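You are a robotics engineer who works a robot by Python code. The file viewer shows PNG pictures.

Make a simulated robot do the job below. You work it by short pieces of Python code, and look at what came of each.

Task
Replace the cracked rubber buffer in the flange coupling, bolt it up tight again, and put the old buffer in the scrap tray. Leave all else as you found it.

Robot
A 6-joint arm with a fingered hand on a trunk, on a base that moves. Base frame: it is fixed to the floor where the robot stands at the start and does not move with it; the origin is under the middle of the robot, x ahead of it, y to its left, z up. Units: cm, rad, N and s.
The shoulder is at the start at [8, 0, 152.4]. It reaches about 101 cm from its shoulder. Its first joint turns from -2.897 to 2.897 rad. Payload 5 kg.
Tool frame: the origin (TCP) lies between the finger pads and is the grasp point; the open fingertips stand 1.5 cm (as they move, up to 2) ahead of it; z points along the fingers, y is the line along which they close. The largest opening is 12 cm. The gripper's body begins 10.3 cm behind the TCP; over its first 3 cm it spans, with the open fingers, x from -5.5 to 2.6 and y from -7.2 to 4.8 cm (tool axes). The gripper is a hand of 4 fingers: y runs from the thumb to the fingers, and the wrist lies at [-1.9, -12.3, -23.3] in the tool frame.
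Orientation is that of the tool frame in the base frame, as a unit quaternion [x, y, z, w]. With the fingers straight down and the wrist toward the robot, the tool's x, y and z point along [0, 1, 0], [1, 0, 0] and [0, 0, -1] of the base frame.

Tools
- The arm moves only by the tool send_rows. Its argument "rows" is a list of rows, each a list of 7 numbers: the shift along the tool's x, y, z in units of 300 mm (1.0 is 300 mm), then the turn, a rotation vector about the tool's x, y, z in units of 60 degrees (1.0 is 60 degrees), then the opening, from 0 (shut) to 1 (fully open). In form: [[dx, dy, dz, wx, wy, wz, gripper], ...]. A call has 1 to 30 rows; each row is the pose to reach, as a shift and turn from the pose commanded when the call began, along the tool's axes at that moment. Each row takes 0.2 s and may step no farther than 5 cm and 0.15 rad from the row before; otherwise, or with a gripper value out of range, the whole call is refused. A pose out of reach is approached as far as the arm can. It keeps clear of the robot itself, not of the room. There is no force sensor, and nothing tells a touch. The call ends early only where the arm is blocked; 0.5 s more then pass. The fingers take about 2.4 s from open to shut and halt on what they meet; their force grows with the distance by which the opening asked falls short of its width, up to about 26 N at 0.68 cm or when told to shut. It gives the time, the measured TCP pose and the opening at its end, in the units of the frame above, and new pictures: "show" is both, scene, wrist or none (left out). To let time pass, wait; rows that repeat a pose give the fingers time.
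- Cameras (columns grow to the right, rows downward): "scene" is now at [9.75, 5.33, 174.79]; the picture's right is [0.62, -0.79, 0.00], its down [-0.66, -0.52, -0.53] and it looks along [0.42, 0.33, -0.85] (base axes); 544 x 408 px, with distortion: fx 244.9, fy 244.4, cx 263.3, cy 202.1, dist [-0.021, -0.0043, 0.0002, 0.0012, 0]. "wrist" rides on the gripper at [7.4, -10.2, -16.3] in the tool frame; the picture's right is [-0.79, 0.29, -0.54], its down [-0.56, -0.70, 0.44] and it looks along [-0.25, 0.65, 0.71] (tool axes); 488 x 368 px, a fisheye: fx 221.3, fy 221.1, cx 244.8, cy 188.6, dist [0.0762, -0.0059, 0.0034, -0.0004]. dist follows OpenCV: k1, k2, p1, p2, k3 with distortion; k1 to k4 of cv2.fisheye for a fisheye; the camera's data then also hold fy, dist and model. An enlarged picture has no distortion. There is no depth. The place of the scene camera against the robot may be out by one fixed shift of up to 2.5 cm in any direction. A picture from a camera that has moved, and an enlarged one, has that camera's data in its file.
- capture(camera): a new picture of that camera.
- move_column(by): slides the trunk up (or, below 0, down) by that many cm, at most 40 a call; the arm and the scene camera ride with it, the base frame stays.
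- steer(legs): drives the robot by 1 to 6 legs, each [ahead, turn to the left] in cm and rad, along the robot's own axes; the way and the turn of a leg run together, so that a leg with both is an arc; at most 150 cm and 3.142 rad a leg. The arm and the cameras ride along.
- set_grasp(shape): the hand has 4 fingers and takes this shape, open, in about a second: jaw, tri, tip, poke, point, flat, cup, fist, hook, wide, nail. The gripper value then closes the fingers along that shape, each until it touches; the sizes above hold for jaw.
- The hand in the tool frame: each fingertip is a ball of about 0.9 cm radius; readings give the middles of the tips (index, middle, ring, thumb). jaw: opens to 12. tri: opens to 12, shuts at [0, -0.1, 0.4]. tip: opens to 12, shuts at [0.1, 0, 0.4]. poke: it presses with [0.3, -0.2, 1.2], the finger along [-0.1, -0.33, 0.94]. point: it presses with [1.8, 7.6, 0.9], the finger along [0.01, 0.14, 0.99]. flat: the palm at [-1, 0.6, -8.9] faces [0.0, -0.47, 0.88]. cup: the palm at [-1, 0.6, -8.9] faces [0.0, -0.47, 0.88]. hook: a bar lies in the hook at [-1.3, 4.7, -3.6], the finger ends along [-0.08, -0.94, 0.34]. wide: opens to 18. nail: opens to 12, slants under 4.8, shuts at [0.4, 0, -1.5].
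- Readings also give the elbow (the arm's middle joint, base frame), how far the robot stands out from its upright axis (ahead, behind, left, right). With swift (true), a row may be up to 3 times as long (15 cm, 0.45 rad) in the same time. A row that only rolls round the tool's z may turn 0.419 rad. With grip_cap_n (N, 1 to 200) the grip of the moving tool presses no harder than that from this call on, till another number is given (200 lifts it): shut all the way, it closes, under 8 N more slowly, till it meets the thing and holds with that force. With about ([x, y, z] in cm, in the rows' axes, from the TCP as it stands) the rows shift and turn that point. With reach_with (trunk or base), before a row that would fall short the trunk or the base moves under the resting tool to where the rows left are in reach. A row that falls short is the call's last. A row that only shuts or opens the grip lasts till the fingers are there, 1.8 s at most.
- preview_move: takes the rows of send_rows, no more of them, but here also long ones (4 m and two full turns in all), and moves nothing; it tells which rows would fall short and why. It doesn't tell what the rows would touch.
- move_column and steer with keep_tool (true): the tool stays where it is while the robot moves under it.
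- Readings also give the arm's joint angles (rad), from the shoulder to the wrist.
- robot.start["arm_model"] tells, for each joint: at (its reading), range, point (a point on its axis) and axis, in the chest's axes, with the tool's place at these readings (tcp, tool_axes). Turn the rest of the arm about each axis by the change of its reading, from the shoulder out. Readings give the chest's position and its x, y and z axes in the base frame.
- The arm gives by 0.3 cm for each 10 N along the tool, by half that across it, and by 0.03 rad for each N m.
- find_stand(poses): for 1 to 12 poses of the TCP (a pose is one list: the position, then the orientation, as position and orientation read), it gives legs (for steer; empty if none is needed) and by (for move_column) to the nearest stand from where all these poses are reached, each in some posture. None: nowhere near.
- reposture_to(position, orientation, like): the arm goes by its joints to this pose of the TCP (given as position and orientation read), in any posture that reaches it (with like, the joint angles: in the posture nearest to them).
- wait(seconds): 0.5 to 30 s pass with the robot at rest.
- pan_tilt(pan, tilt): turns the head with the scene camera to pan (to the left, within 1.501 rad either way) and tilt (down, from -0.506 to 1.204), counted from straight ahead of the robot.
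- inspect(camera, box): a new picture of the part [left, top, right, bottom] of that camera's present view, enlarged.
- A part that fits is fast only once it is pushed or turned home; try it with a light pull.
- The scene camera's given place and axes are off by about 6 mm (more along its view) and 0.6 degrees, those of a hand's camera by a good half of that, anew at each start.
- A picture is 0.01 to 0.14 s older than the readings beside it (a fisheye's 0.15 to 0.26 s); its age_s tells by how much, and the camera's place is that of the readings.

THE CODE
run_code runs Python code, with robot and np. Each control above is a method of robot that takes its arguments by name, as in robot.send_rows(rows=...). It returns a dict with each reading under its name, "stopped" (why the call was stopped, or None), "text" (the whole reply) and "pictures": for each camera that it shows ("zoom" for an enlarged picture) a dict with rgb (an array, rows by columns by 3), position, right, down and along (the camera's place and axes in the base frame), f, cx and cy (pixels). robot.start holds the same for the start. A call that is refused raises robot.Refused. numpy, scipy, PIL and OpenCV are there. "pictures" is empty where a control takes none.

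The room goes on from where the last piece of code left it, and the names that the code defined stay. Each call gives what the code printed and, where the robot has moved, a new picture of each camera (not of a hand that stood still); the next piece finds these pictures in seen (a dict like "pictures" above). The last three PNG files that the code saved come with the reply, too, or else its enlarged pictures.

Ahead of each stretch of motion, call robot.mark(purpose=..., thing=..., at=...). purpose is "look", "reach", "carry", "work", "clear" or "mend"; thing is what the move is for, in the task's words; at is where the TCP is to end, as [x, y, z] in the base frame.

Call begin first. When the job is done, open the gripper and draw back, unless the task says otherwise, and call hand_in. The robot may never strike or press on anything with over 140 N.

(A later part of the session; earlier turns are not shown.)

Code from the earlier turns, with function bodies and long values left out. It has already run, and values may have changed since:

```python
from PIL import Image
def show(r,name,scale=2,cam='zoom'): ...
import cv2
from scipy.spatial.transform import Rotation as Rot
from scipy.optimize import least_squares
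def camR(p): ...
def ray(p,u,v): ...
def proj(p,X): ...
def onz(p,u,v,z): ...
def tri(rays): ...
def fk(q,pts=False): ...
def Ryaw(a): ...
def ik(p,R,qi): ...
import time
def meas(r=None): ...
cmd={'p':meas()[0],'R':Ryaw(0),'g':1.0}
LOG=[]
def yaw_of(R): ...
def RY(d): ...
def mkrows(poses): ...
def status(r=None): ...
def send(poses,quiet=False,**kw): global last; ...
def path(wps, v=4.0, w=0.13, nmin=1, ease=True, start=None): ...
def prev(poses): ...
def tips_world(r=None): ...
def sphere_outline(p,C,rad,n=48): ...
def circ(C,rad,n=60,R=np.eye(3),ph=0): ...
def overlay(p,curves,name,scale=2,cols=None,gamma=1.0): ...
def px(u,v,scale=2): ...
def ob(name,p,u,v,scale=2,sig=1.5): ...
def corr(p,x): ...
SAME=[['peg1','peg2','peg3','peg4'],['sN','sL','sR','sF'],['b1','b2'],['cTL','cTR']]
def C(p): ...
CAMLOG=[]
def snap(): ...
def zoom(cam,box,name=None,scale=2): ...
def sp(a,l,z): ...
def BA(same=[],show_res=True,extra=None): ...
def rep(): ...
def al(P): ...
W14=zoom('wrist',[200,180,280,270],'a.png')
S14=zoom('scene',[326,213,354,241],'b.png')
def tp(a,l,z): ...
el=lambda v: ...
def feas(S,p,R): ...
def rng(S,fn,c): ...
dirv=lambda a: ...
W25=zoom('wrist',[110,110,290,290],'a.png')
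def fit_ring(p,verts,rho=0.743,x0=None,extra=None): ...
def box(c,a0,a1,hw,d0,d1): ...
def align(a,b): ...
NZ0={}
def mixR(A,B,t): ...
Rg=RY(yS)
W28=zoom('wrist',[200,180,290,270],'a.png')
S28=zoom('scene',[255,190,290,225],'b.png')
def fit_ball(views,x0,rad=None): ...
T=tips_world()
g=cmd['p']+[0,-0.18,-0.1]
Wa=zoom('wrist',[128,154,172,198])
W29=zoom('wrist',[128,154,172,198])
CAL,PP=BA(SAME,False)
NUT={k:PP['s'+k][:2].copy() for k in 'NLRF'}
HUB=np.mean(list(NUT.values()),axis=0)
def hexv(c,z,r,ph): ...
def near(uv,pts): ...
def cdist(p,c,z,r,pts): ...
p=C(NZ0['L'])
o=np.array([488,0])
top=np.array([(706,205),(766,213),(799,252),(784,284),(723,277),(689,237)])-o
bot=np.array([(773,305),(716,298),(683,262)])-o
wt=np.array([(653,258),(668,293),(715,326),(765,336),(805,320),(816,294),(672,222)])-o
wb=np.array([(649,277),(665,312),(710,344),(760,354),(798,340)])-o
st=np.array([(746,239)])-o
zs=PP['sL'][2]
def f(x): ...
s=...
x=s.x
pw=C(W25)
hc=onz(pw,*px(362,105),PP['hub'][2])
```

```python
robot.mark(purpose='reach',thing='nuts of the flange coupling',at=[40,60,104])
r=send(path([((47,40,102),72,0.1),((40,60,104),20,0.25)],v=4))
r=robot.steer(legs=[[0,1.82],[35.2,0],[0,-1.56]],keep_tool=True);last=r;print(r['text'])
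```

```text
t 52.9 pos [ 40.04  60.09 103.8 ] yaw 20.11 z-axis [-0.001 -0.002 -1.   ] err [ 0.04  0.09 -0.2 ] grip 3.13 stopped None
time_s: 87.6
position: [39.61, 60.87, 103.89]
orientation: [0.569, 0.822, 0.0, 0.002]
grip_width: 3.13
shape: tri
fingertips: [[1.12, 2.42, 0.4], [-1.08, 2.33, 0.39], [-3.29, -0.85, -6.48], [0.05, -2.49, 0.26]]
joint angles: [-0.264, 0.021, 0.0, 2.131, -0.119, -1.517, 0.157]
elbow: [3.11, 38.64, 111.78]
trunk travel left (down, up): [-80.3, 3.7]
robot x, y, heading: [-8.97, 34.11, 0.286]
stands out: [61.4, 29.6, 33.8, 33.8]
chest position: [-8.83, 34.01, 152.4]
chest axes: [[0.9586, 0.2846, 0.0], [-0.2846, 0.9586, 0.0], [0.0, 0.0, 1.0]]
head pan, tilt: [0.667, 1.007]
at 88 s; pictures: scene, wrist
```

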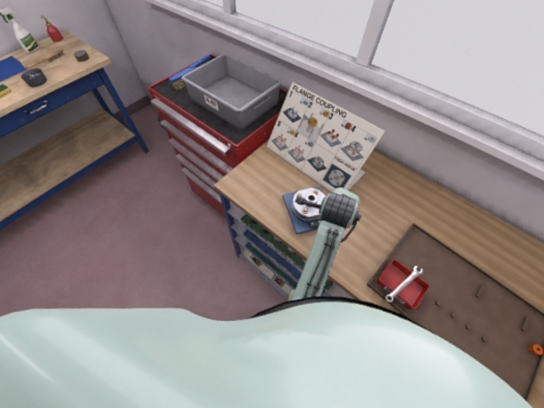

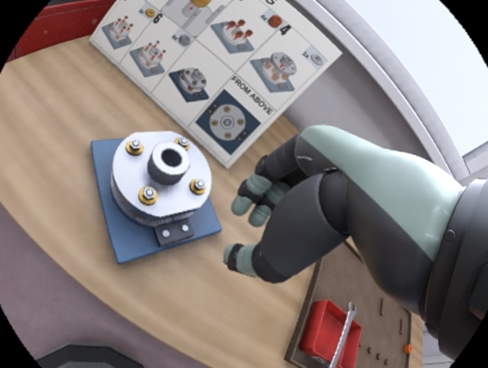

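```python
robot.mark(purpose='reach',thing='right nut',at=[float(NUT['R'][0]),float(NUT['R'][1]),96.6])
last=robot.move_column(by=3.5,keep_tool=True)
last=robot.set_grasp(shape='nail')
p,R=meas();cmd.update(p=p,R=RY(yaw_of(R)),g=1.0);status();print(last['trunk travel left (down, up)'])
w=rep()
def cpl(w,half=9.5):
    uv=proj(C(w),circ(np.r_[HUB,97.5],6.0,12));a=uv.min(0);b=uv.max(0);c=(a+b)/2;h=max(b-a)/2+2
    return zoom('wrist',[c[0]-h,c[1]-h,c[0]+h,c[1]+h])
W30=cpl(w)
overlay(C(W30),[hexv(NUT[k],97.83,0.75,39.35)[[0,1,2,3,4,5,0]] for k in 'NLRF']+[circ(PP['hub'],1.2)],'a.png')
```

```text
t 89.7 pos [ 39.6   60.88 103.88] yaw 20.62 z-axis [ 0.003 -0.002 -1.   ] err [0. 0. 0.] grip 11.94 stopped None
[-83.8, 0.2]
tips [[0.27, 6.77, 0.38], [-1.25, -0.49, -5.24], [-3.29, -0.85, -6.48], [-0.06, -6.9, 0.3]] cam-derived [ 39.412  60.92  103.85 ]
at 90 s; pictures: scene, wrist, a.png
```

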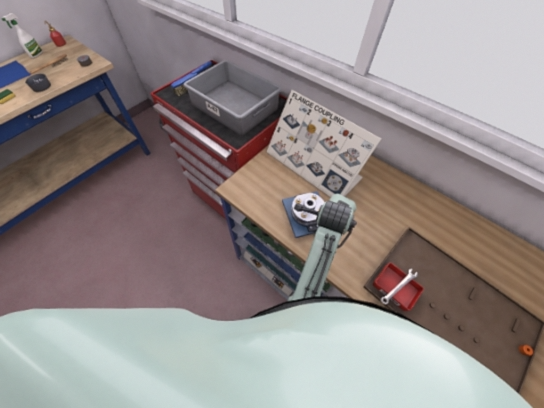

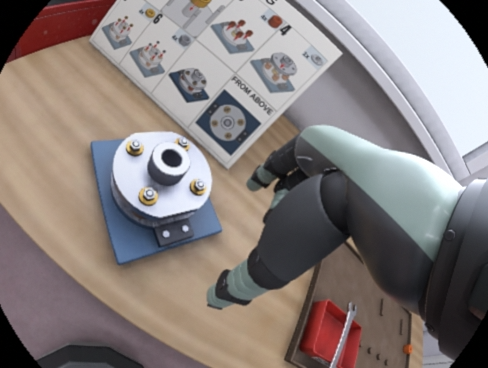

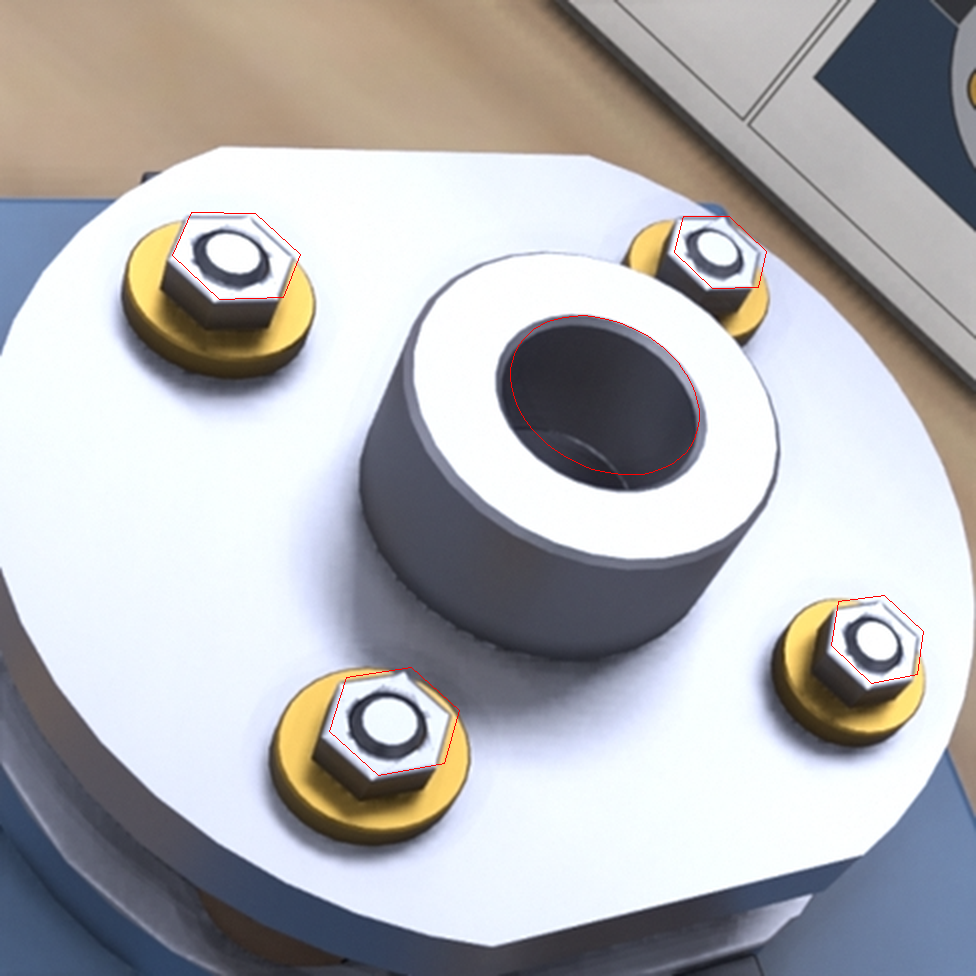

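```python
for n,(u,v) in {'sN':(391,720),'sL':(232,252),'sR':(877,641),'sF':(717,247),'hub':(601,403)}.items(): ob(n,W30,u,v)
CAL,PP=BA(SAME,False)
NUT={k:PP['s'+k][:2].copy() for k in 'NLRF'};HUB=np.mean(list(NUT.values()),axis=0);print({k:PP['s'+k] for k in 'NLRF'})
PO=np.array([0.35,-0.05,0])
def pin(c,psi,z): return np.r_[c[0],c[1],z]-RY(psi)@PO
r=send(path([(pin(NUT['R'],10,102.5)+[-1,-2,0],13,0.4),(pin(NUT['R'],9.4,99.5),9.4,0.17),(pin(NUT['R'],9.4,97.4),9.4,0.17)],v=1.6))
r=send([(cmd['p'],cmd['R'],0.17)]) if last['grip_width']>2.5 else r
w=rep()
W31=zoom('wrist',[205,185,290,270],'a.png')
u,v=proj(C(robot.capture(camera='scene')['pictures']['scene']|{'cam':'scene'}),PP['sR'])[0]
S31=zoom('scene',[u-20,v-20,u+20,v+20],'b.png')
```

```text
cal [-0.322, -0.1814, -0.0588, -0.0036, -0.0016, -0.0005, -0.0319, 0.1927, -0.1435, 0.0033, 0.007, -0.0008] 
sd [0.4811, 0.4222, 0.3212, 0.0042, 0.0046, 0.0025, 0.1633, 0.1396, 0.1793, 0.0021, 0.0024, 0.0023] cost 22.259253997272875
{'N': array([37.501, 70.03 , 97.953]), 'L': array([39.812, 76.258, 97.962]), 'R': array([43.727, 67.715, 97.959]), 'F': array([46.052, 73.934, 97.957])}
t 92.0 pos [43.89 67.33 97.42] yaw 9.66 z-axis [ 0.002 -0.001 -1.   ] err [ 0.056 -0.048  0.02 ] grip 2.59 stopped None
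t 92.7 pos [43.81 67.52 97.61] yaw 9.66 z-axis [ 0.004 -0.001 -1.   ] err [-0.024  0.142  0.21 ] grip 2.02 stopped None
tips [[0.43, 1.55, -1.58], [-1.01, -0.41, -5.68], [-3.35, -0.77, -6.67], [0.31, -2.02, -1.81]] cam-derived [43.813 67.403 97.46 ]
at 93 s; pictures: scene, wrist, a.png, b.png
```

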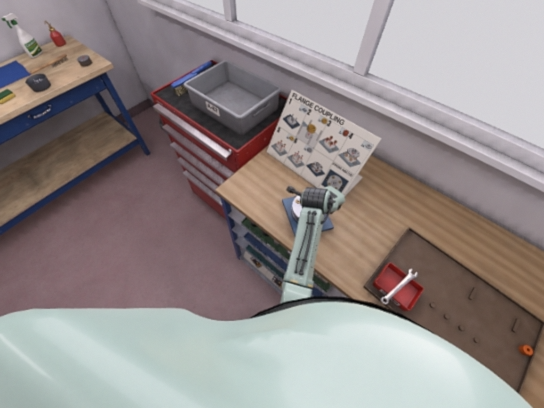

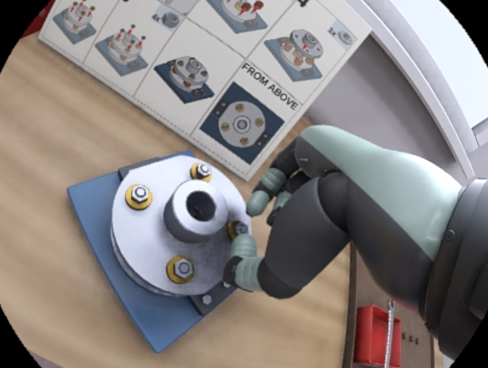

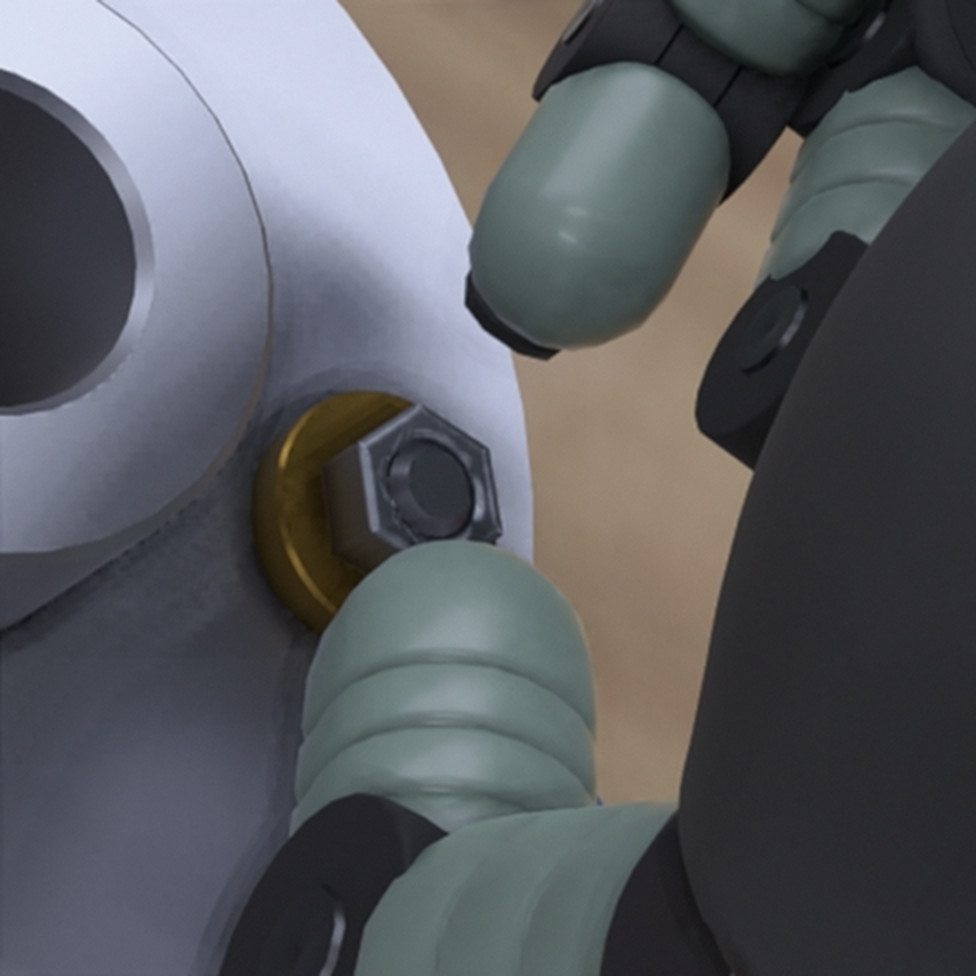

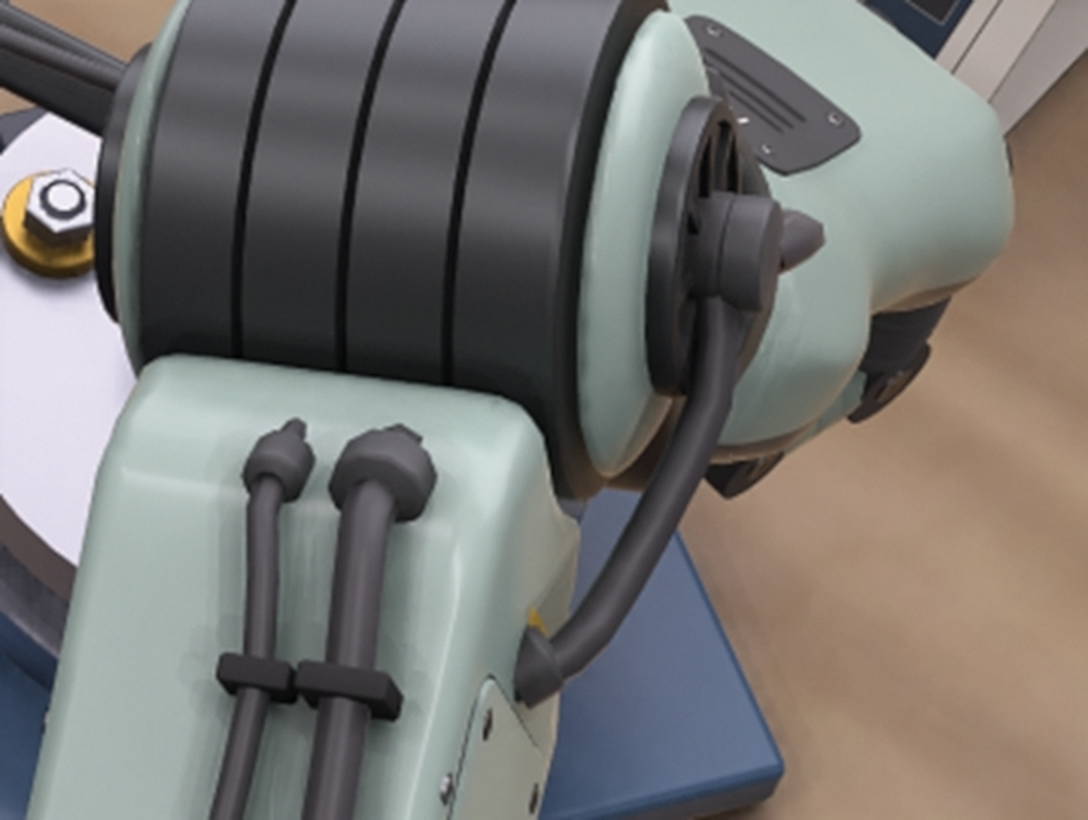

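```python
from scipy.ndimage import map_coordinates,gaussian_filter
def mount():
    t=np.mean([R.T@(cp-p) for cp,cR,p,R,*_ in CAMLOG],axis=0);Rm=Rot.from_matrix([R.T@cR for cp,cR,p,R,*_ in CAMLOG]).mean().as_matrix()
    return t+Rm@CAL[6:9],Rm@Rot.from_rotvec(CAL[9:12]).as_matrix()
MT,MR=mount();print(MT,len(CAMLOG))
def at(p,pos,R):
    q=dict(p);q['position']=pos+R@MT;q['right'],q['down'],q['along']=(R@MR).T;return q
def TF(p): return at(p,np.zeros(3),np.eye(3))
def edges(p,q,X,Nn,rng_px=6,pol=0,img=None):
    # X: model points, Nn: points a little outward; returns the edge pixels found along the normal
    g=img if img is not None else gaussian_filter(p['rgb'].astype(float),(0.8,0.8,0))
    uv=proj(q,X);n=proj(q,Nn)-uv;n/=np.linalg.norm(n,axis=1)[:,None];s=np.arange(-rng_px,rng_px+0.01,0.25)
    pts=uv[:,None]+n[:,None]*s[None,:,None]
    prof=np.stack([map_coordinates(g[...,c],[pts[...,1],pts[...,0]],order=1,mode='nearest') for c in range(g.shape[2])],-1)
    d=np.gradient(prof,axis=1)*4;m=np.linalg.norm(d,axis=2) if pol==0 else pol*d.mean(2)
    k=np.argmax(m*np.exp(-0.5*(s/rng_px/0.9)**2),axis=1);i=np.arange(len(uv))
    ok=(uv[:,0]>3)&(uv[:,1]>3)&(uv[:,0]<g.shape[1]-4)&(uv[:,1]<g.shape[0]-4)&(k>0)&(k<len(s)-1)
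    return pts[i,k],n,m[i,k]*ok
w=snap();W32=cpl(w)
q=at(W32,cmd['p'],cmd['R'])
overlay(q,[hexv(NUT[k],97.85,0.75,39.35)[[0,1,2,3,4,5,0]] for k in 'NLRF']+[circ(np.r_[NUT[k],97.96],0.28) for k in 'NLRF']+[circ(np.r_[NUT[k],97.25],1.1) for k in 'NLRF']+[circ(np.r_[HUB,99.38],1.3),circ(np.r_[HUB,99.38],2.2)],'a.png')
overlay(TF(W31),[sphere_outline(TF(W31),np.array(t),0.83) for t in [[0.39,1.9,-1.52],[0.3,-2.0,-1.6]]],'b.png')
```

```text
[  7.373 -10.496 -16.26 ] 32
at 93 s; pictures: a.png, b.png
```

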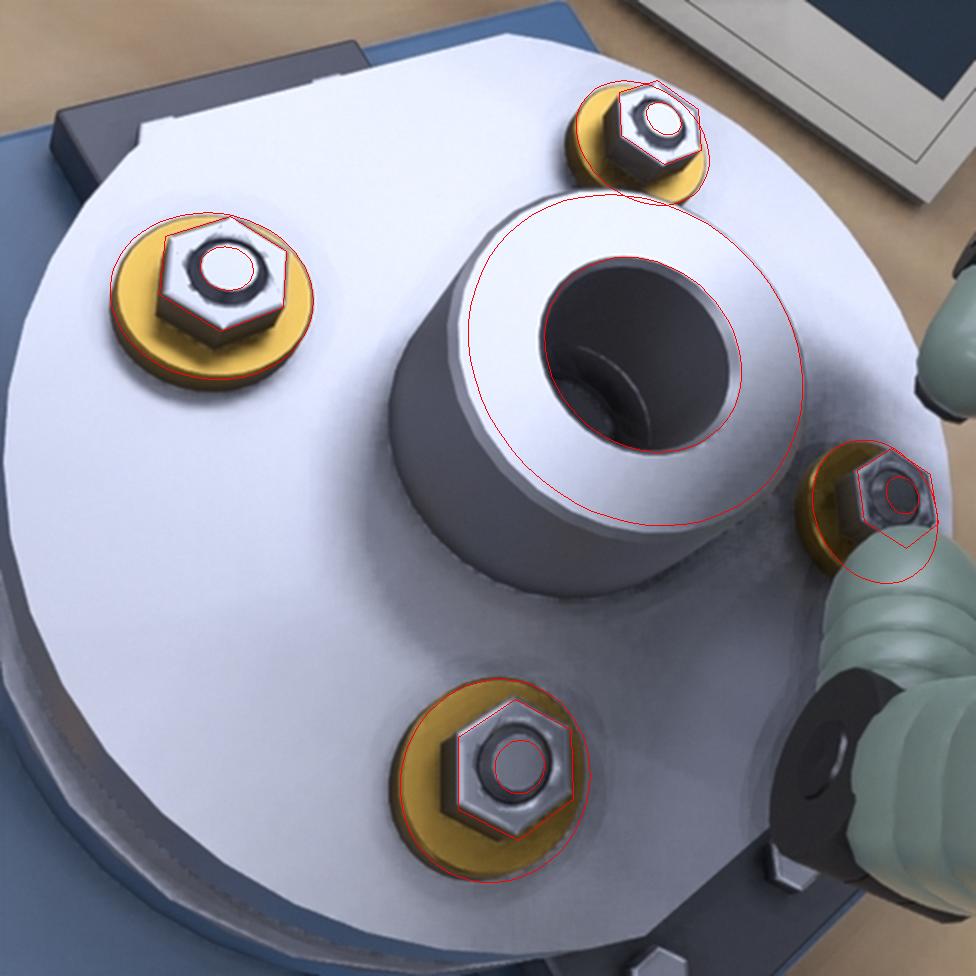

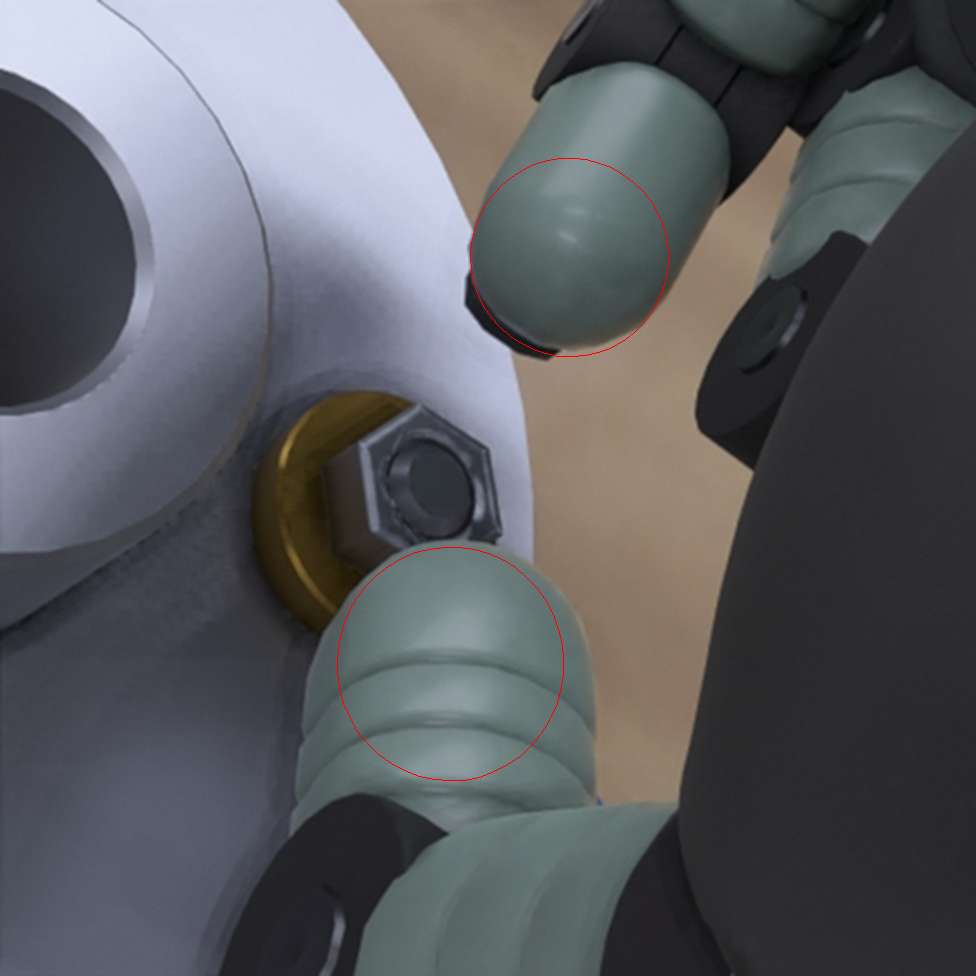

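```python
c=NUT['R']
r=send([(pin(c,9.4,96.9),RY(9.4),0.17),(pin(c,9.4,96.48),RY(9.4),0.17)])
w=rep();Wa=zoom('wrist',[220,195,275,250])
r=send([(pin(c,9.4,96.48),RY(9.4),0.0)],grip_cap_n=20)
w=rep();Wb=zoom('wrist',[220,195,275,250])
def tile(ps,name,gamma=0.8):
    a=np.hstack([p['rgb'] if isinstance(p,dict) else p for p in ps]);Image.fromarray((255*(a/255.)**gamma).astype(np.uint8)).save(name)
tile([Wa,Wb],'a.png')
```

```text
t 93.5 pos [43.87 67.36 96.59] yaw 9.66 z-axis [ 0.002 -0.001 -1.   ] err [ 0.036 -0.018  0.11 ] grip 2.17 stopped None
tips [[0.34, 1.94, -1.56], [-1.1, -0.42, -5.5], [-3.38, -0.77, -6.47], [0.26, -2.09, -1.62]] cam-derived [43.743 67.423 96.44 ]
t 94.8 pos [43.97 67.34 96.63] yaw 9.66 z-axis [ 0.004 -0.001 -1.   ] err [ 0.136 -0.038  0.15 ] grip 0.66 stopped None
tips [[0.47, 1.23, -1.45], [-1.03, -0.51, -5.8], [-3.38, -0.75, -6.64], [0.27, -1.39, -1.77]] cam-derived [43.833 67.463 96.56 ]
at 95 s; pictures: scene, wrist, a.png
```

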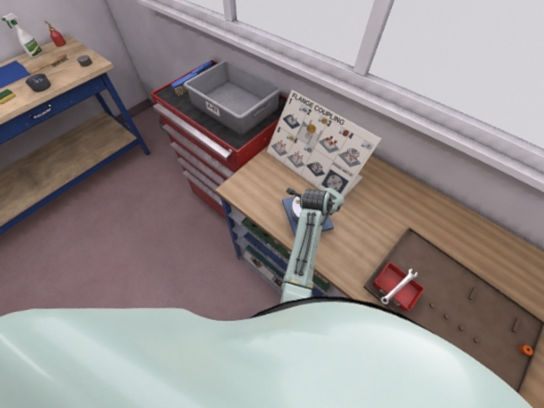

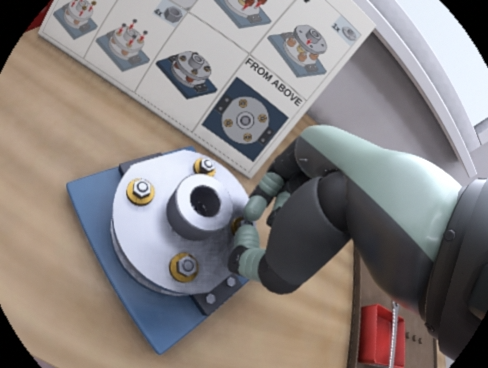

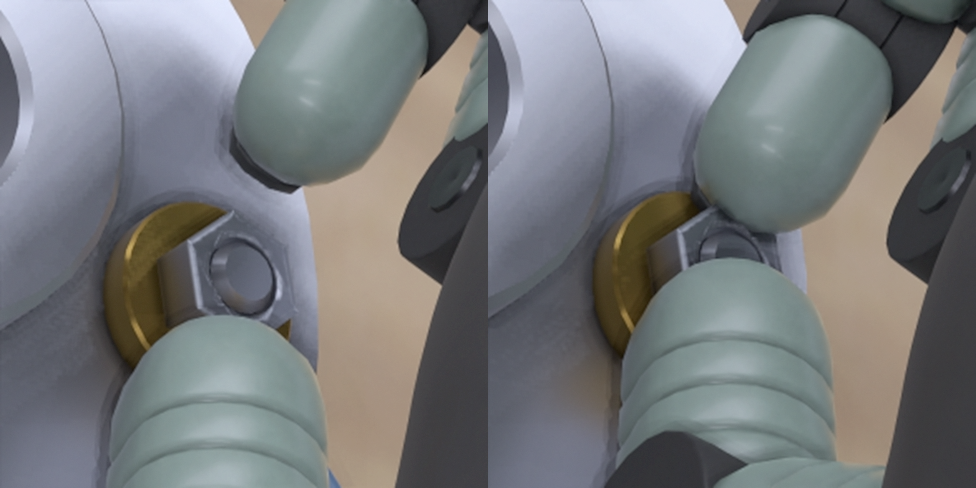

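```python
robot.mark(purpose='work',thing='right nut (unscrew)',at=list(pin(c,69.4,96.5)))
def turn(c,a0,a1,z0,z1,g,step=7.5):
    n=int(np.ceil(abs(a1-a0)/step));return [(pin(c,a0+(a1-a0)*t,z0+(z1-z0)*t),RY(a0+(a1-a0)*t),g) for t in np.arange(1,n+1)/n]
r=send(turn(c,9.4,39.4,96.48,96.48,0.0,5))
w=rep();Wa=zoom('wrist',[220,195,275,250]);W33=cpl(w)
tile([Wa],'a.png')
overlay(at(W33,cmd['p'],cmd['R']),[hexv(NUT[k],97.85,0.75,39.35)[[0,1,2,3,4,5,0]] for k in 'NLRF']+[hexv(NUT['R'],97.25,0.75,39.35)[[0,1,2,3,4,5,0]]],'b.png')
```

```text
t 96.5 pos [44.   67.55 96.59] yaw 39.69 z-axis [ 0.008 -0.002 -1.   ] err [0.012 0.074 0.11 ] grip 0.52 stopped None
tips [[0.47, 1.23, -1.45], [-1.02, -0.31, -6.71], [-3.23, -0.49, -7.59], [0.34, -1.33, -1.6]] cam-derived [43.756 67.606 96.66 ]
at 96 s; pictures: scene, wrist, a.png, b.png
```

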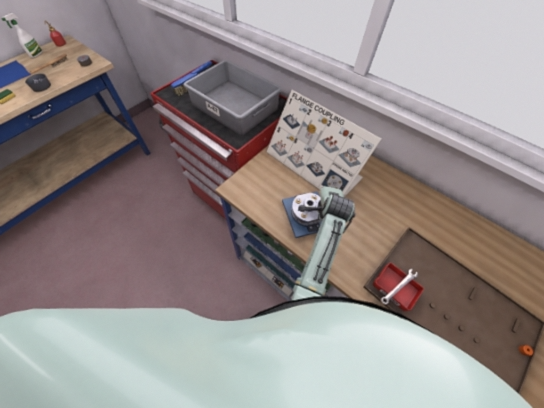

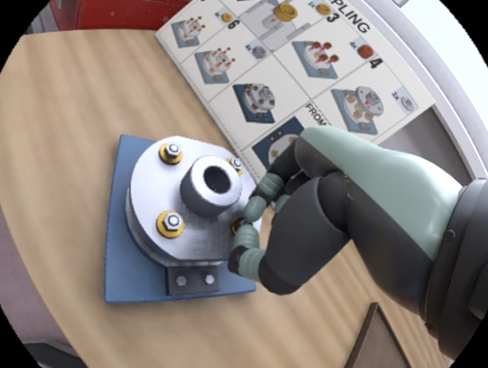

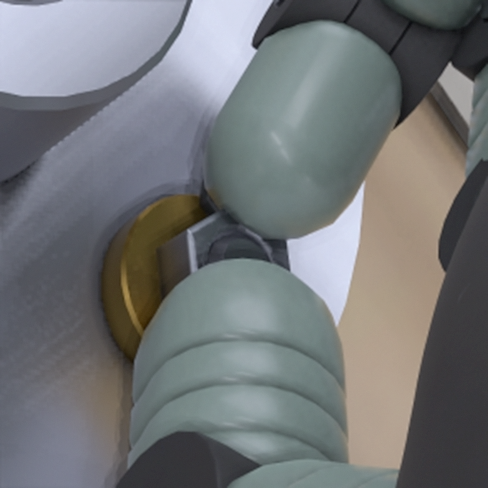

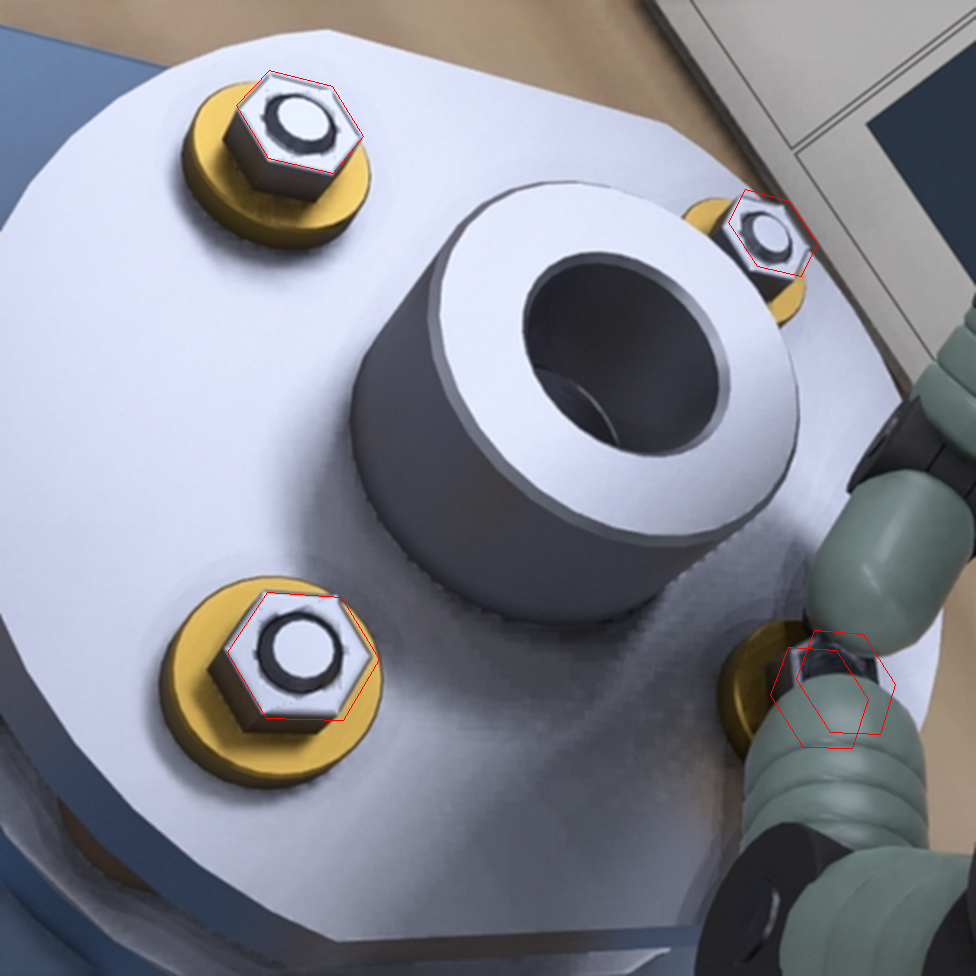

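```python
pS=np.array(LOG[0]['position'])
for nm,(s,w_) in {'index DIP cap':((181,429),(672,35)),'thumb DIP cap':((848,752),(412,945))}.items():
    X,e=tri([ray(C(S14),*px(*s)),ray(C(W14),*px(*w_))]);print(nm,W14['Rt'].T@(X-W14['tcp']),e)
r=send(turn(c,39.4,57,96.48,96.5,0.0,6)+[(pin(c,57,96.5),RY(57),0.17)])
w=rep();W34=cpl(w);Wa=zoom('wrist',[220,195,275,250])
r=send(turn(c,57,-3,96.5,96.5,0.17))
w=rep();W35=cpl(w);Wb=zoom('wrist',[220,195,275,250])
tile([Wa,Wb],'a.png');tile([W34,W35],'b.png')
```

```text
index DIP cap [ 1.272  4.256 -2.181] [0.0, 0.0]
thumb DIP cap [ 1.144 -4.74  -2.741] [0.07, 0.07]
t 98.5 pos [43.9  67.41 96.5 ] yaw 56.87 z-axis [ 0.002  0.001 -1.   ] err [-0.148 -0.156  0.   ] grip 2.2 stopped None
tips [[0.39, 2.06, -1.41], [-1.11, -0.56, -5.71], [-3.24, -0.75, -6.56], [0.17, -2.03, -1.67]] cam-derived [43.887 67.663 96.57 ]
t 100.6 pos [43.83 67.31 96.53] yaw -3.24 z-axis [ 0.008 -0.003 -1.   ] err [ 0.071 -0.053  0.03 ] grip 2.2 stopped None
tips [[0.39, 2.06, -1.41], [-1.05, -0.55, -5.66], [-3.24, -0.75, -6.56], [0.17, -2.03, -1.67]] cam-derived [43.761 67.414 96.51 ]
at 101 s; pictures: scene, wrist, a.png, b.png
```

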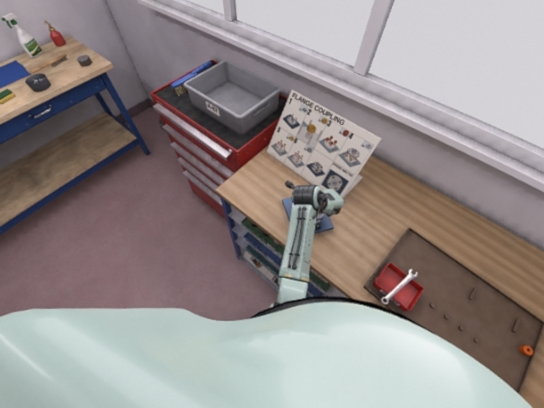

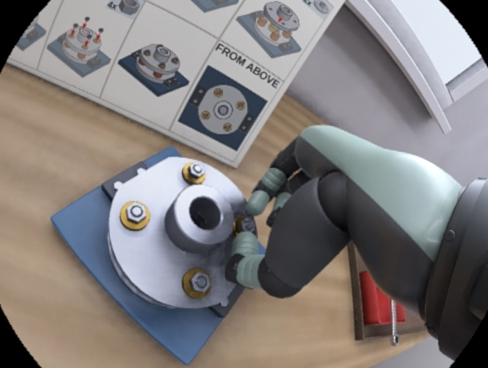

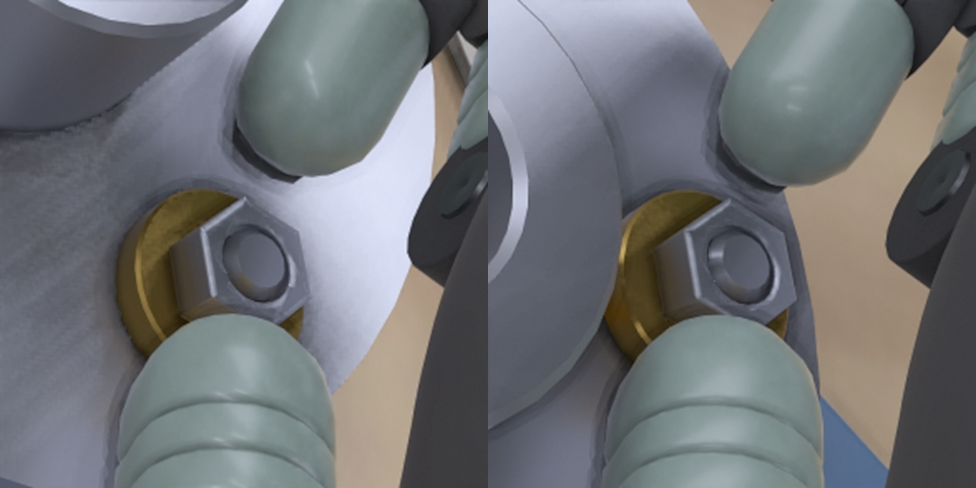

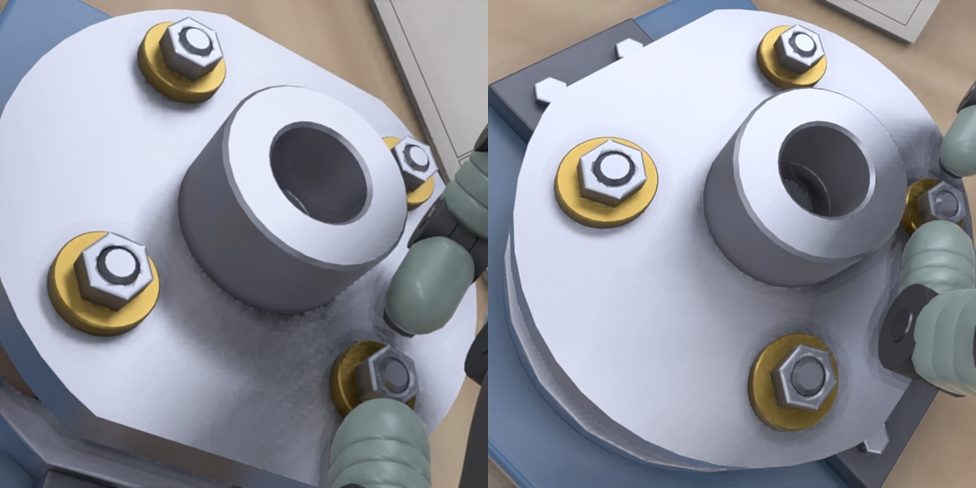

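```python
FR=np.cumsum([9,15,15,13,8])/60.
def rollrows(items,**kw):
    # items: (yaw, z, grip) about the pinch axis, which stays where it is
    global last
    y0=yaw_of(cmd['R']);z0=cmd['p'][2];cc=cmd['p']+cmd['R']@PO
    rows=[[0.,0.,float(-(z-z0)/30),0.,0.,float(-(y-y0)/60),float(g)] for y,z,g in items]
    r=robot.send_rows(rows=rows,about=[float(PO[0]),float(PO[1]),0.],**kw);last=r;LOG.append({k:v for k,v in r.items() if k!='pictures'})
    y,z,g=items[-1];cmd.update(p=pin(cc,y,z),R=RY(y),g=g)
    if r['stopped']: print('STOPPED',r['text']);raise RuntimeError('stopped')
    return r
GO=0.17
def stroke(a0,a1,z,z2=None,back=True):
    z2=z if z2 is None else z2
    it=[(a0,z,0.)]+[(a0+(a1-a0)*t,z,0.) for t in FR]+[(a1,z,GO)]
    if back: it+=[(a1,z2,GO)] if z2!=z else []
    if back: it+=[(a1+(a0-a1)*t,z2,GO) for t in FR]
    return it
t0=time.time();pics=[]
for i in range(3):
    r=rollrows(stroke(-3,57,96.5)+stroke(-3,57,96.5),grip_cap_n=9);status()
    pics.append(zoom('wrist',[220,195,275,250]))
print(time.time()-t0)
tile([Wb]+pics[2:],'a.png');tile(pics[:2],'b.png')
```

```text
t 109.7 pos [43.81 67.35 96.53] yaw -3.08 z-axis [ 0.001 -0.004 -1.   ] err [ 0.051 -0.013  0.03 ] grip 2.18 stopped None
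t 122.9 pos [43.79 67.47 96.62] yaw -3.16 z-axis [ 0.003 -0.003 -1.   ] err [0.031 0.107 0.12 ] grip 2.17 stopped None
t 132.3 pos [43.92 67.32 96.56] yaw -2.92 z-axis [ 0.008 -0.003 -1.   ] err [ 0.161 -0.043  0.06 ] grip 2.14 stopped None
58.45495963096619
at 132 s; pictures: scene, wrist, a.png, b.png
```

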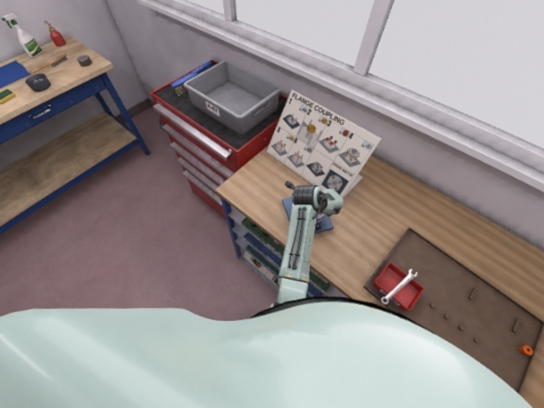

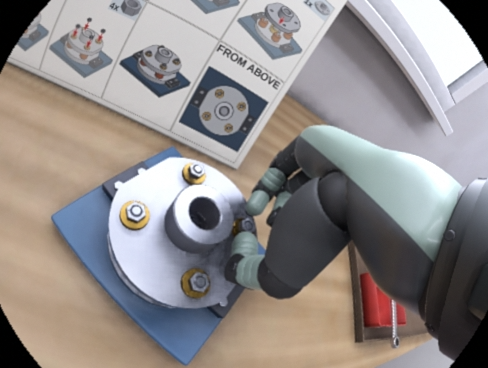

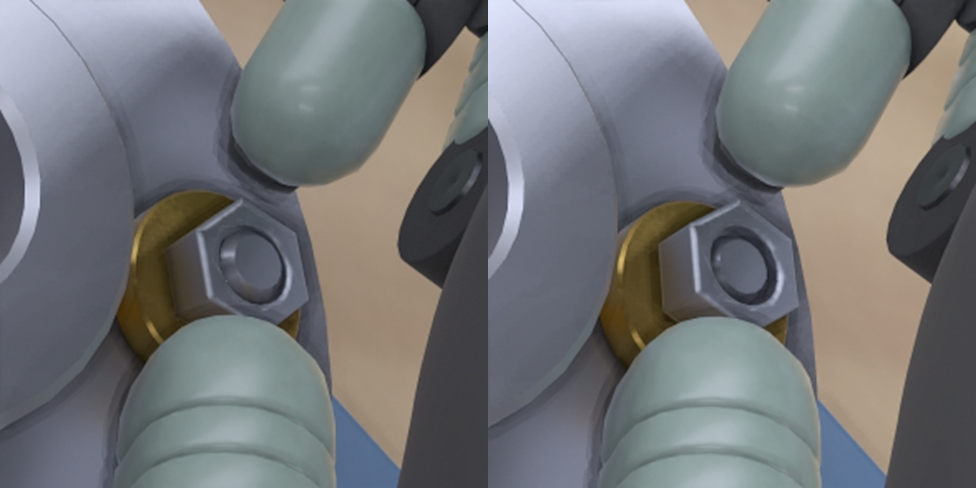

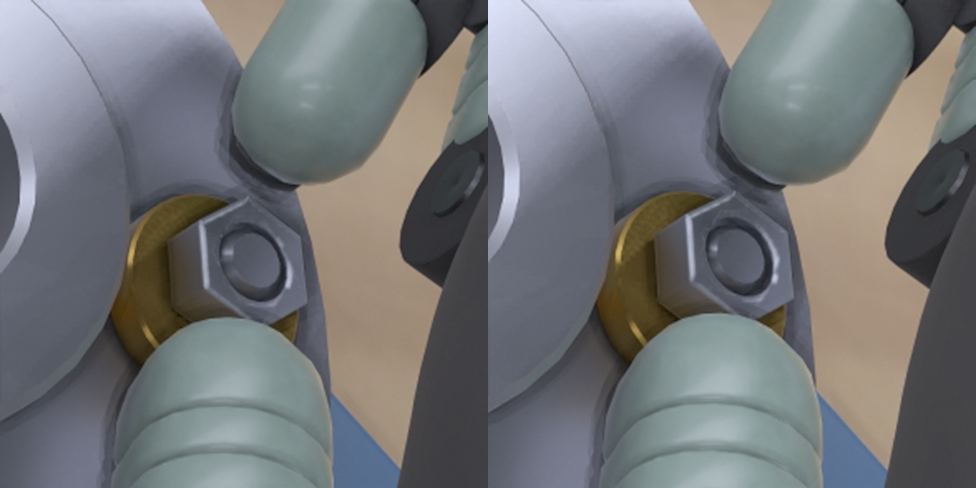

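```python
GC=0.055
def stroke(a0,a1,z,z2=None,back=True,gc=None):
    z2=z if z2 is None else z2;gc=GC if gc is None else gc
    it=[(a0,z,gc)]+[(a0+(a1-a0)*t,z,gc) for t in FR]+[(a1,z,GO)]
    if back: it+=[(a1+(a0-a1)*t,z2,GO) for t in(0.2,0.52,0.83,1)]
    return it
def rollrows(items,**kw):
    global last
    y0=yaw_of(cmd['R']);z0=cmd['p'][2];cc=cmd['p']+cmd['R']@PO
    rows=[[0.,0.,float(-(z-z0)/30),0.,0.,float(-(y-y0)/60),float(g)] for y,z,g in items]
    r=robot.send_rows(rows=rows,about=[float(PO[0]),float(PO[1]),0.],swift=True,**kw);last=r;LOG.append({k:v for k,v in r.items() if k!='pictures'})
    y,z,g=items[-1];cmd.update(p=pin(cc,y,z),R=RY(y),g=g)
    if r['stopped']: print('STOPPED',r['text']);raise RuntimeError('stopped')
    return r
TURN={'R':47.6+360}
def zfor(k): return 96.5+max(0,TURN[k]/360*0.125-0.08)
pics=[]
for i in range(2):
    it=[]
    for j in range(2):
        z=zfor('R');TURN['R']+=60;it+=stroke(-3,57,z,zfor('R'))
    r=rollrows(it,grip_cap_n=12);status()
    pics.append(zoom('wrist',[220,195,275,250]))
tile(pics,'a.png');print(TURN)
```

```text
t 140.5 pos [43.95 67.35 96.62] yaw -3.24 z-axis [ 0.006 -0.    -1.   ] err [ 0.191 -0.013  0.017] grip 2.19 stopped None
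t 149.3 pos [43.66 67.38 96.75] yaw -3.08 z-axis [ 0.004 -0.004 -1.   ] err [-0.099  0.017  0.105] grip 2.12 stopped None
{'R': 647.6}
at 149 s; pictures: scene, wrist, a.png
```

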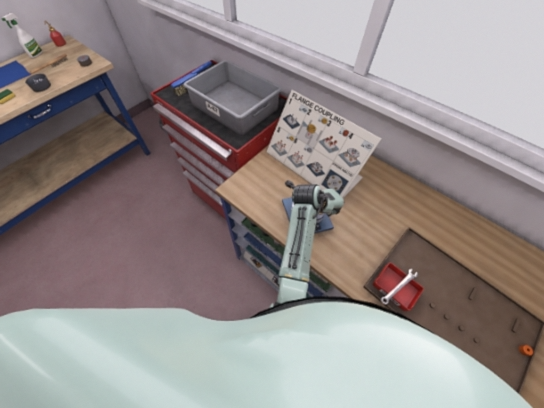

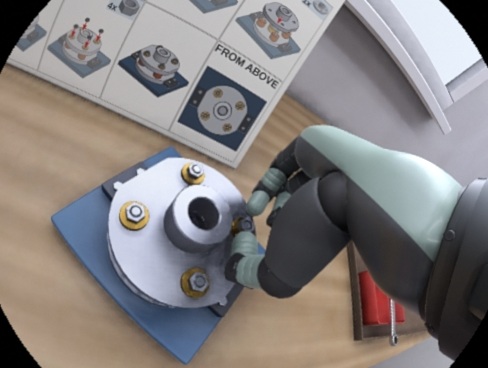

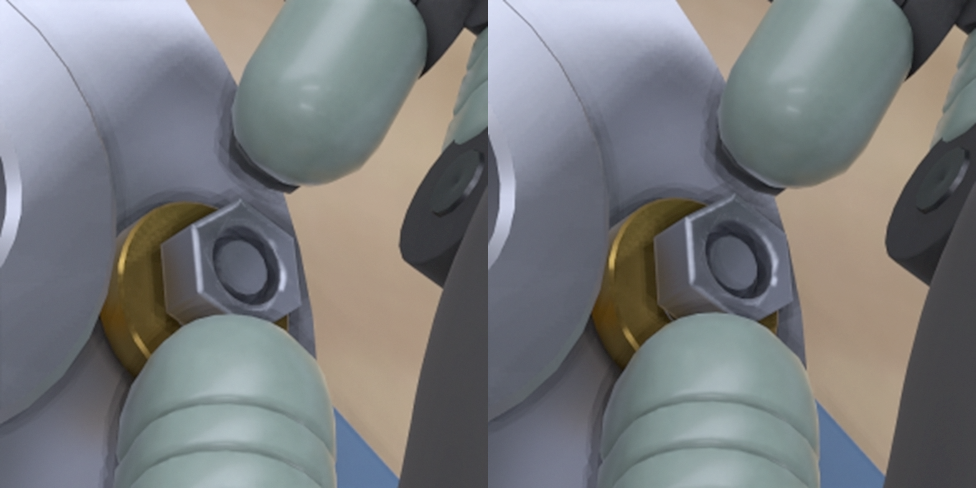

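```python
def nutpic(): return zoom('wrist',[228,207,264,243])
pics=[nutpic()]
for i in range(4):
    it=[]
    for j in range(2):
        z=zfor('R');TURN['R']+=60;it+=stroke(-3,57,z,zfor('R'))
    r=rollrows(it,grip_cap_n=12);status()
    pics.append(nutpic())
tile([pics[0],pics[2]],'a.png');tile(pics[3:],'b.png');print(TURN)
```

```text
t 157.9 pos [43.64 67.38 96.76] yaw -2.92 z-axis [ 0.004  0.001 -1.   ] err [-0.119  0.017  0.073] grip 2.12 stopped None
t 166.1 pos [43.68 67.35 96.77] yaw -3.00 z-axis [ 0.007 -0.004 -1.   ] err [-0.079 -0.013  0.042] grip 2.14 stopped None
t 174.9 pos [43.73 67.5  96.95] yaw -3.24 z-axis [-0.    -0.003 -1.   ] err [-0.029  0.137  0.18 ] grip 2.18 stopped None
t 183.2 pos [43.78 67.45 96.97] yaw -3.08 z-axis [ 0.004 -0.002 -1.   ] err [0.021 0.087 0.158] grip 2.15 stopped None
{'R': 1127.6}
at 183 s; pictures: scene, wrist, a.png, b.png
```

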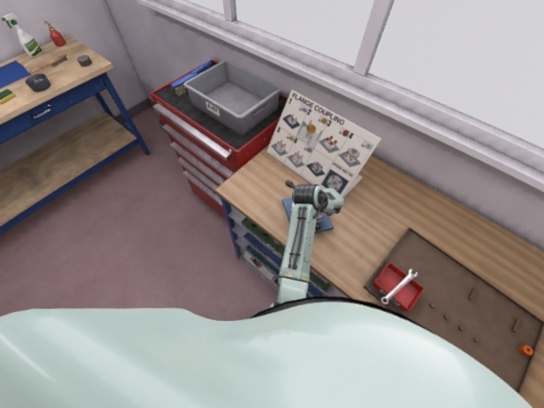

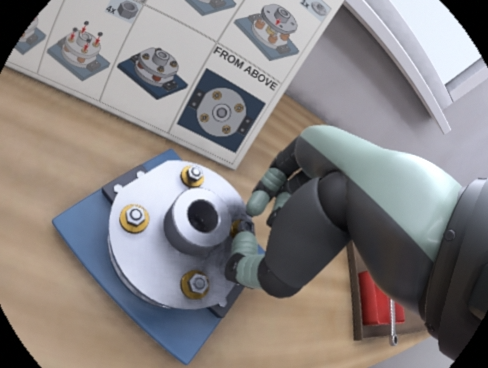

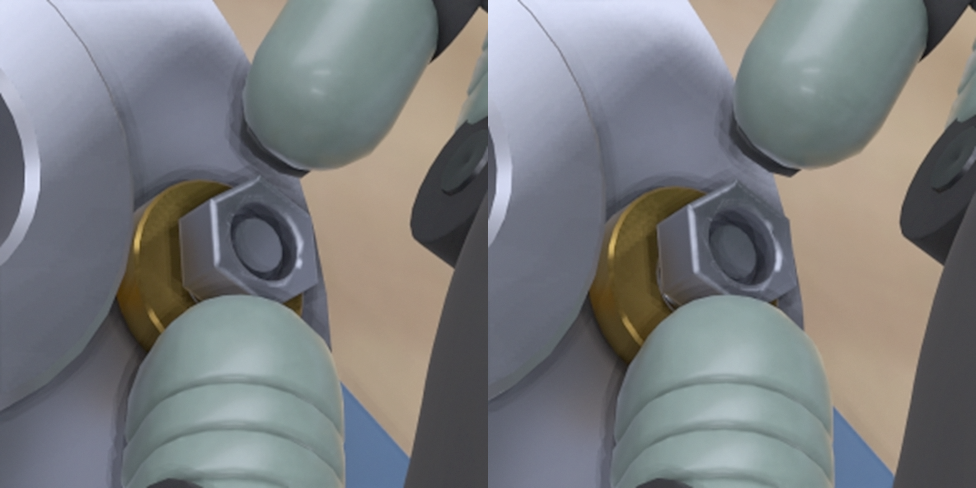

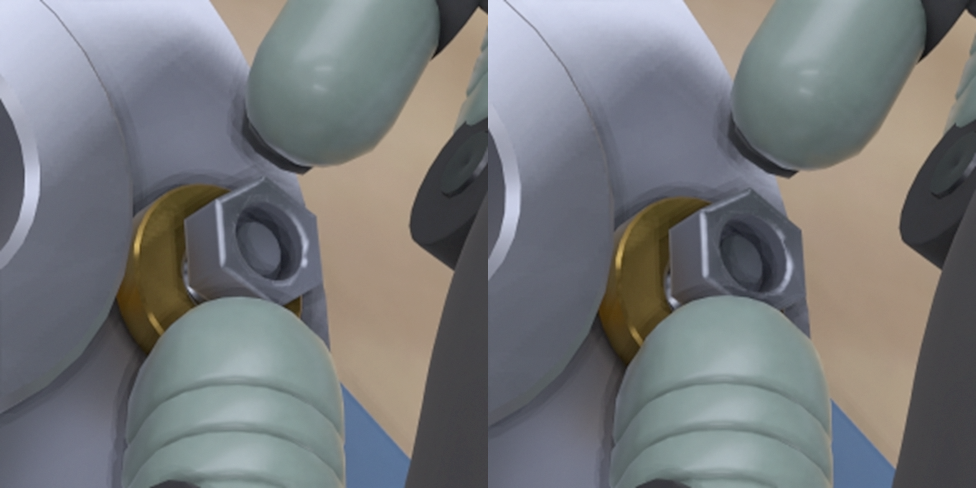

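```python
def handmask(p):
    a=gaussian_filter(p['rgb'].astype(float),(1,1,0));m=((a[...,1]-a[...,0])>9)&((a[...,1]-a[...,2])>-1)
    m=cv2.morphologyEx(m.astype(np.uint8),cv2.MORPH_OPEN,np.ones((7,7),np.uint8))
    return cv2.dilate(m,np.ones((9,9),np.uint8))>0
def nutmodel(c,z,ph,q,H=0.62):
    V=hexv(c,z,0.745,ph);t=np.linspace(0.08,0.92,9);X=[];N=[]
    for i in range(6):
        a,b=V[i],V[(i+1)%6];n=np.r_[((a+b)/2)[:2]-c,0];n/=np.linalg.norm(n)
        P=a+np.outer(t,b-a);X.append(P);N.append(P+0.05*n)
        if n@(q['position']-a)/np.linalg.norm(q['position']-a)>0.12: X.append(P-[0,0,H]);N.append(P-[0,0,H]+0.05*n)
    R=circ(np.r_[c,z],0.44,24)[:-1];X.append(R);N.append(R+(R-np.r_[c,z])*0.1)
    return np.vstack(X),np.vstack(N)
def nutfit(p,c,z0,pose=None,dz=0.5,free=0.12,name=None):
    pos,R=pose or (cmd['p'],cmd['R']);q=at(p,pos,R)
    g=gaussian_filter(np.log(p['rgb'].astype(float)+12),(1.2,1.2,0));gy,gx=np.gradient(g,axis=(0,1));m=~handmask(p)
    def score(x):
        X,N=nutmodel(x[:2],x[2],x[3],q);uv=proj(q,X);n=proj(q,N)-uv;n/=np.linalg.norm(n,axis=1)[:,None]
        i=np.clip(np.round(uv).astype(int),0,[g.shape[1]-1,g.shape[0]-1]);d=np.linalg.norm(gx[i[:,1],i[:,0]]*n[:,:1]+gy[i[:,1],i[:,0]]*n[:,1:],axis=1)
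        return (np.minimum(d,0.09)*m[i[:,1],i[:,0]]).sum()
    # image-plane search: height and sideways shift, and the angle
    v=(q['position'][:2]-c);v/=np.linalg.norm(v);s=np.array([-v[1],v[0]])
    cand=[(score(np.r_[c+s*l,z,ph]),l,z,ph) for z in z0+np.arange(-dz,dz+1e-6,0.06) for l in np.arange(-free,free+1e-6,0.03) for ph in range(0,60,5)]
    _,l,z,ph=max(cand)
    cand=[(score(np.r_[c+s*l2,z2,p2]),l2,z2,p2) for z2 in z+np.arange(-0.06,0.061,0.02) for l2 in l+np.arange(-0.03,0.031,0.01) for p2 in ph+np.arange(-4,4.1,1)]
    sc,l,z,ph=max(cand)
    if name: overlay(q,[hexv(c+s*l,z,0.745,ph)[[0,1,2,3,4,5,0]],hexv(c+s*l,z-0.62,0.745,ph)[[0,1,2,3,4,5,0]],circ(np.r_[c,97.96],0.28)],name,gamma=0.8)
    return round(float(z),2),round(float((ph+30)%60),1),round(float(l),2),round(float(sc),1)
t0=time.time()
print(nutfit(pics[-1],NUT['R'],98.2,name='a.png'),time.time()-t0)
print('start',nutfit(Wb,NUT['R'],97.9,pose=(pin(NUT['R'],-3,96.5),RY(-3)),name='b.png'))
```

```text
(98.14, 48.0, 0.02, 6.5) 1.7324647903442383
start (97.9, 59.0, -0.05, 7.0)
at 183 s; pictures: a.png, b.png
```

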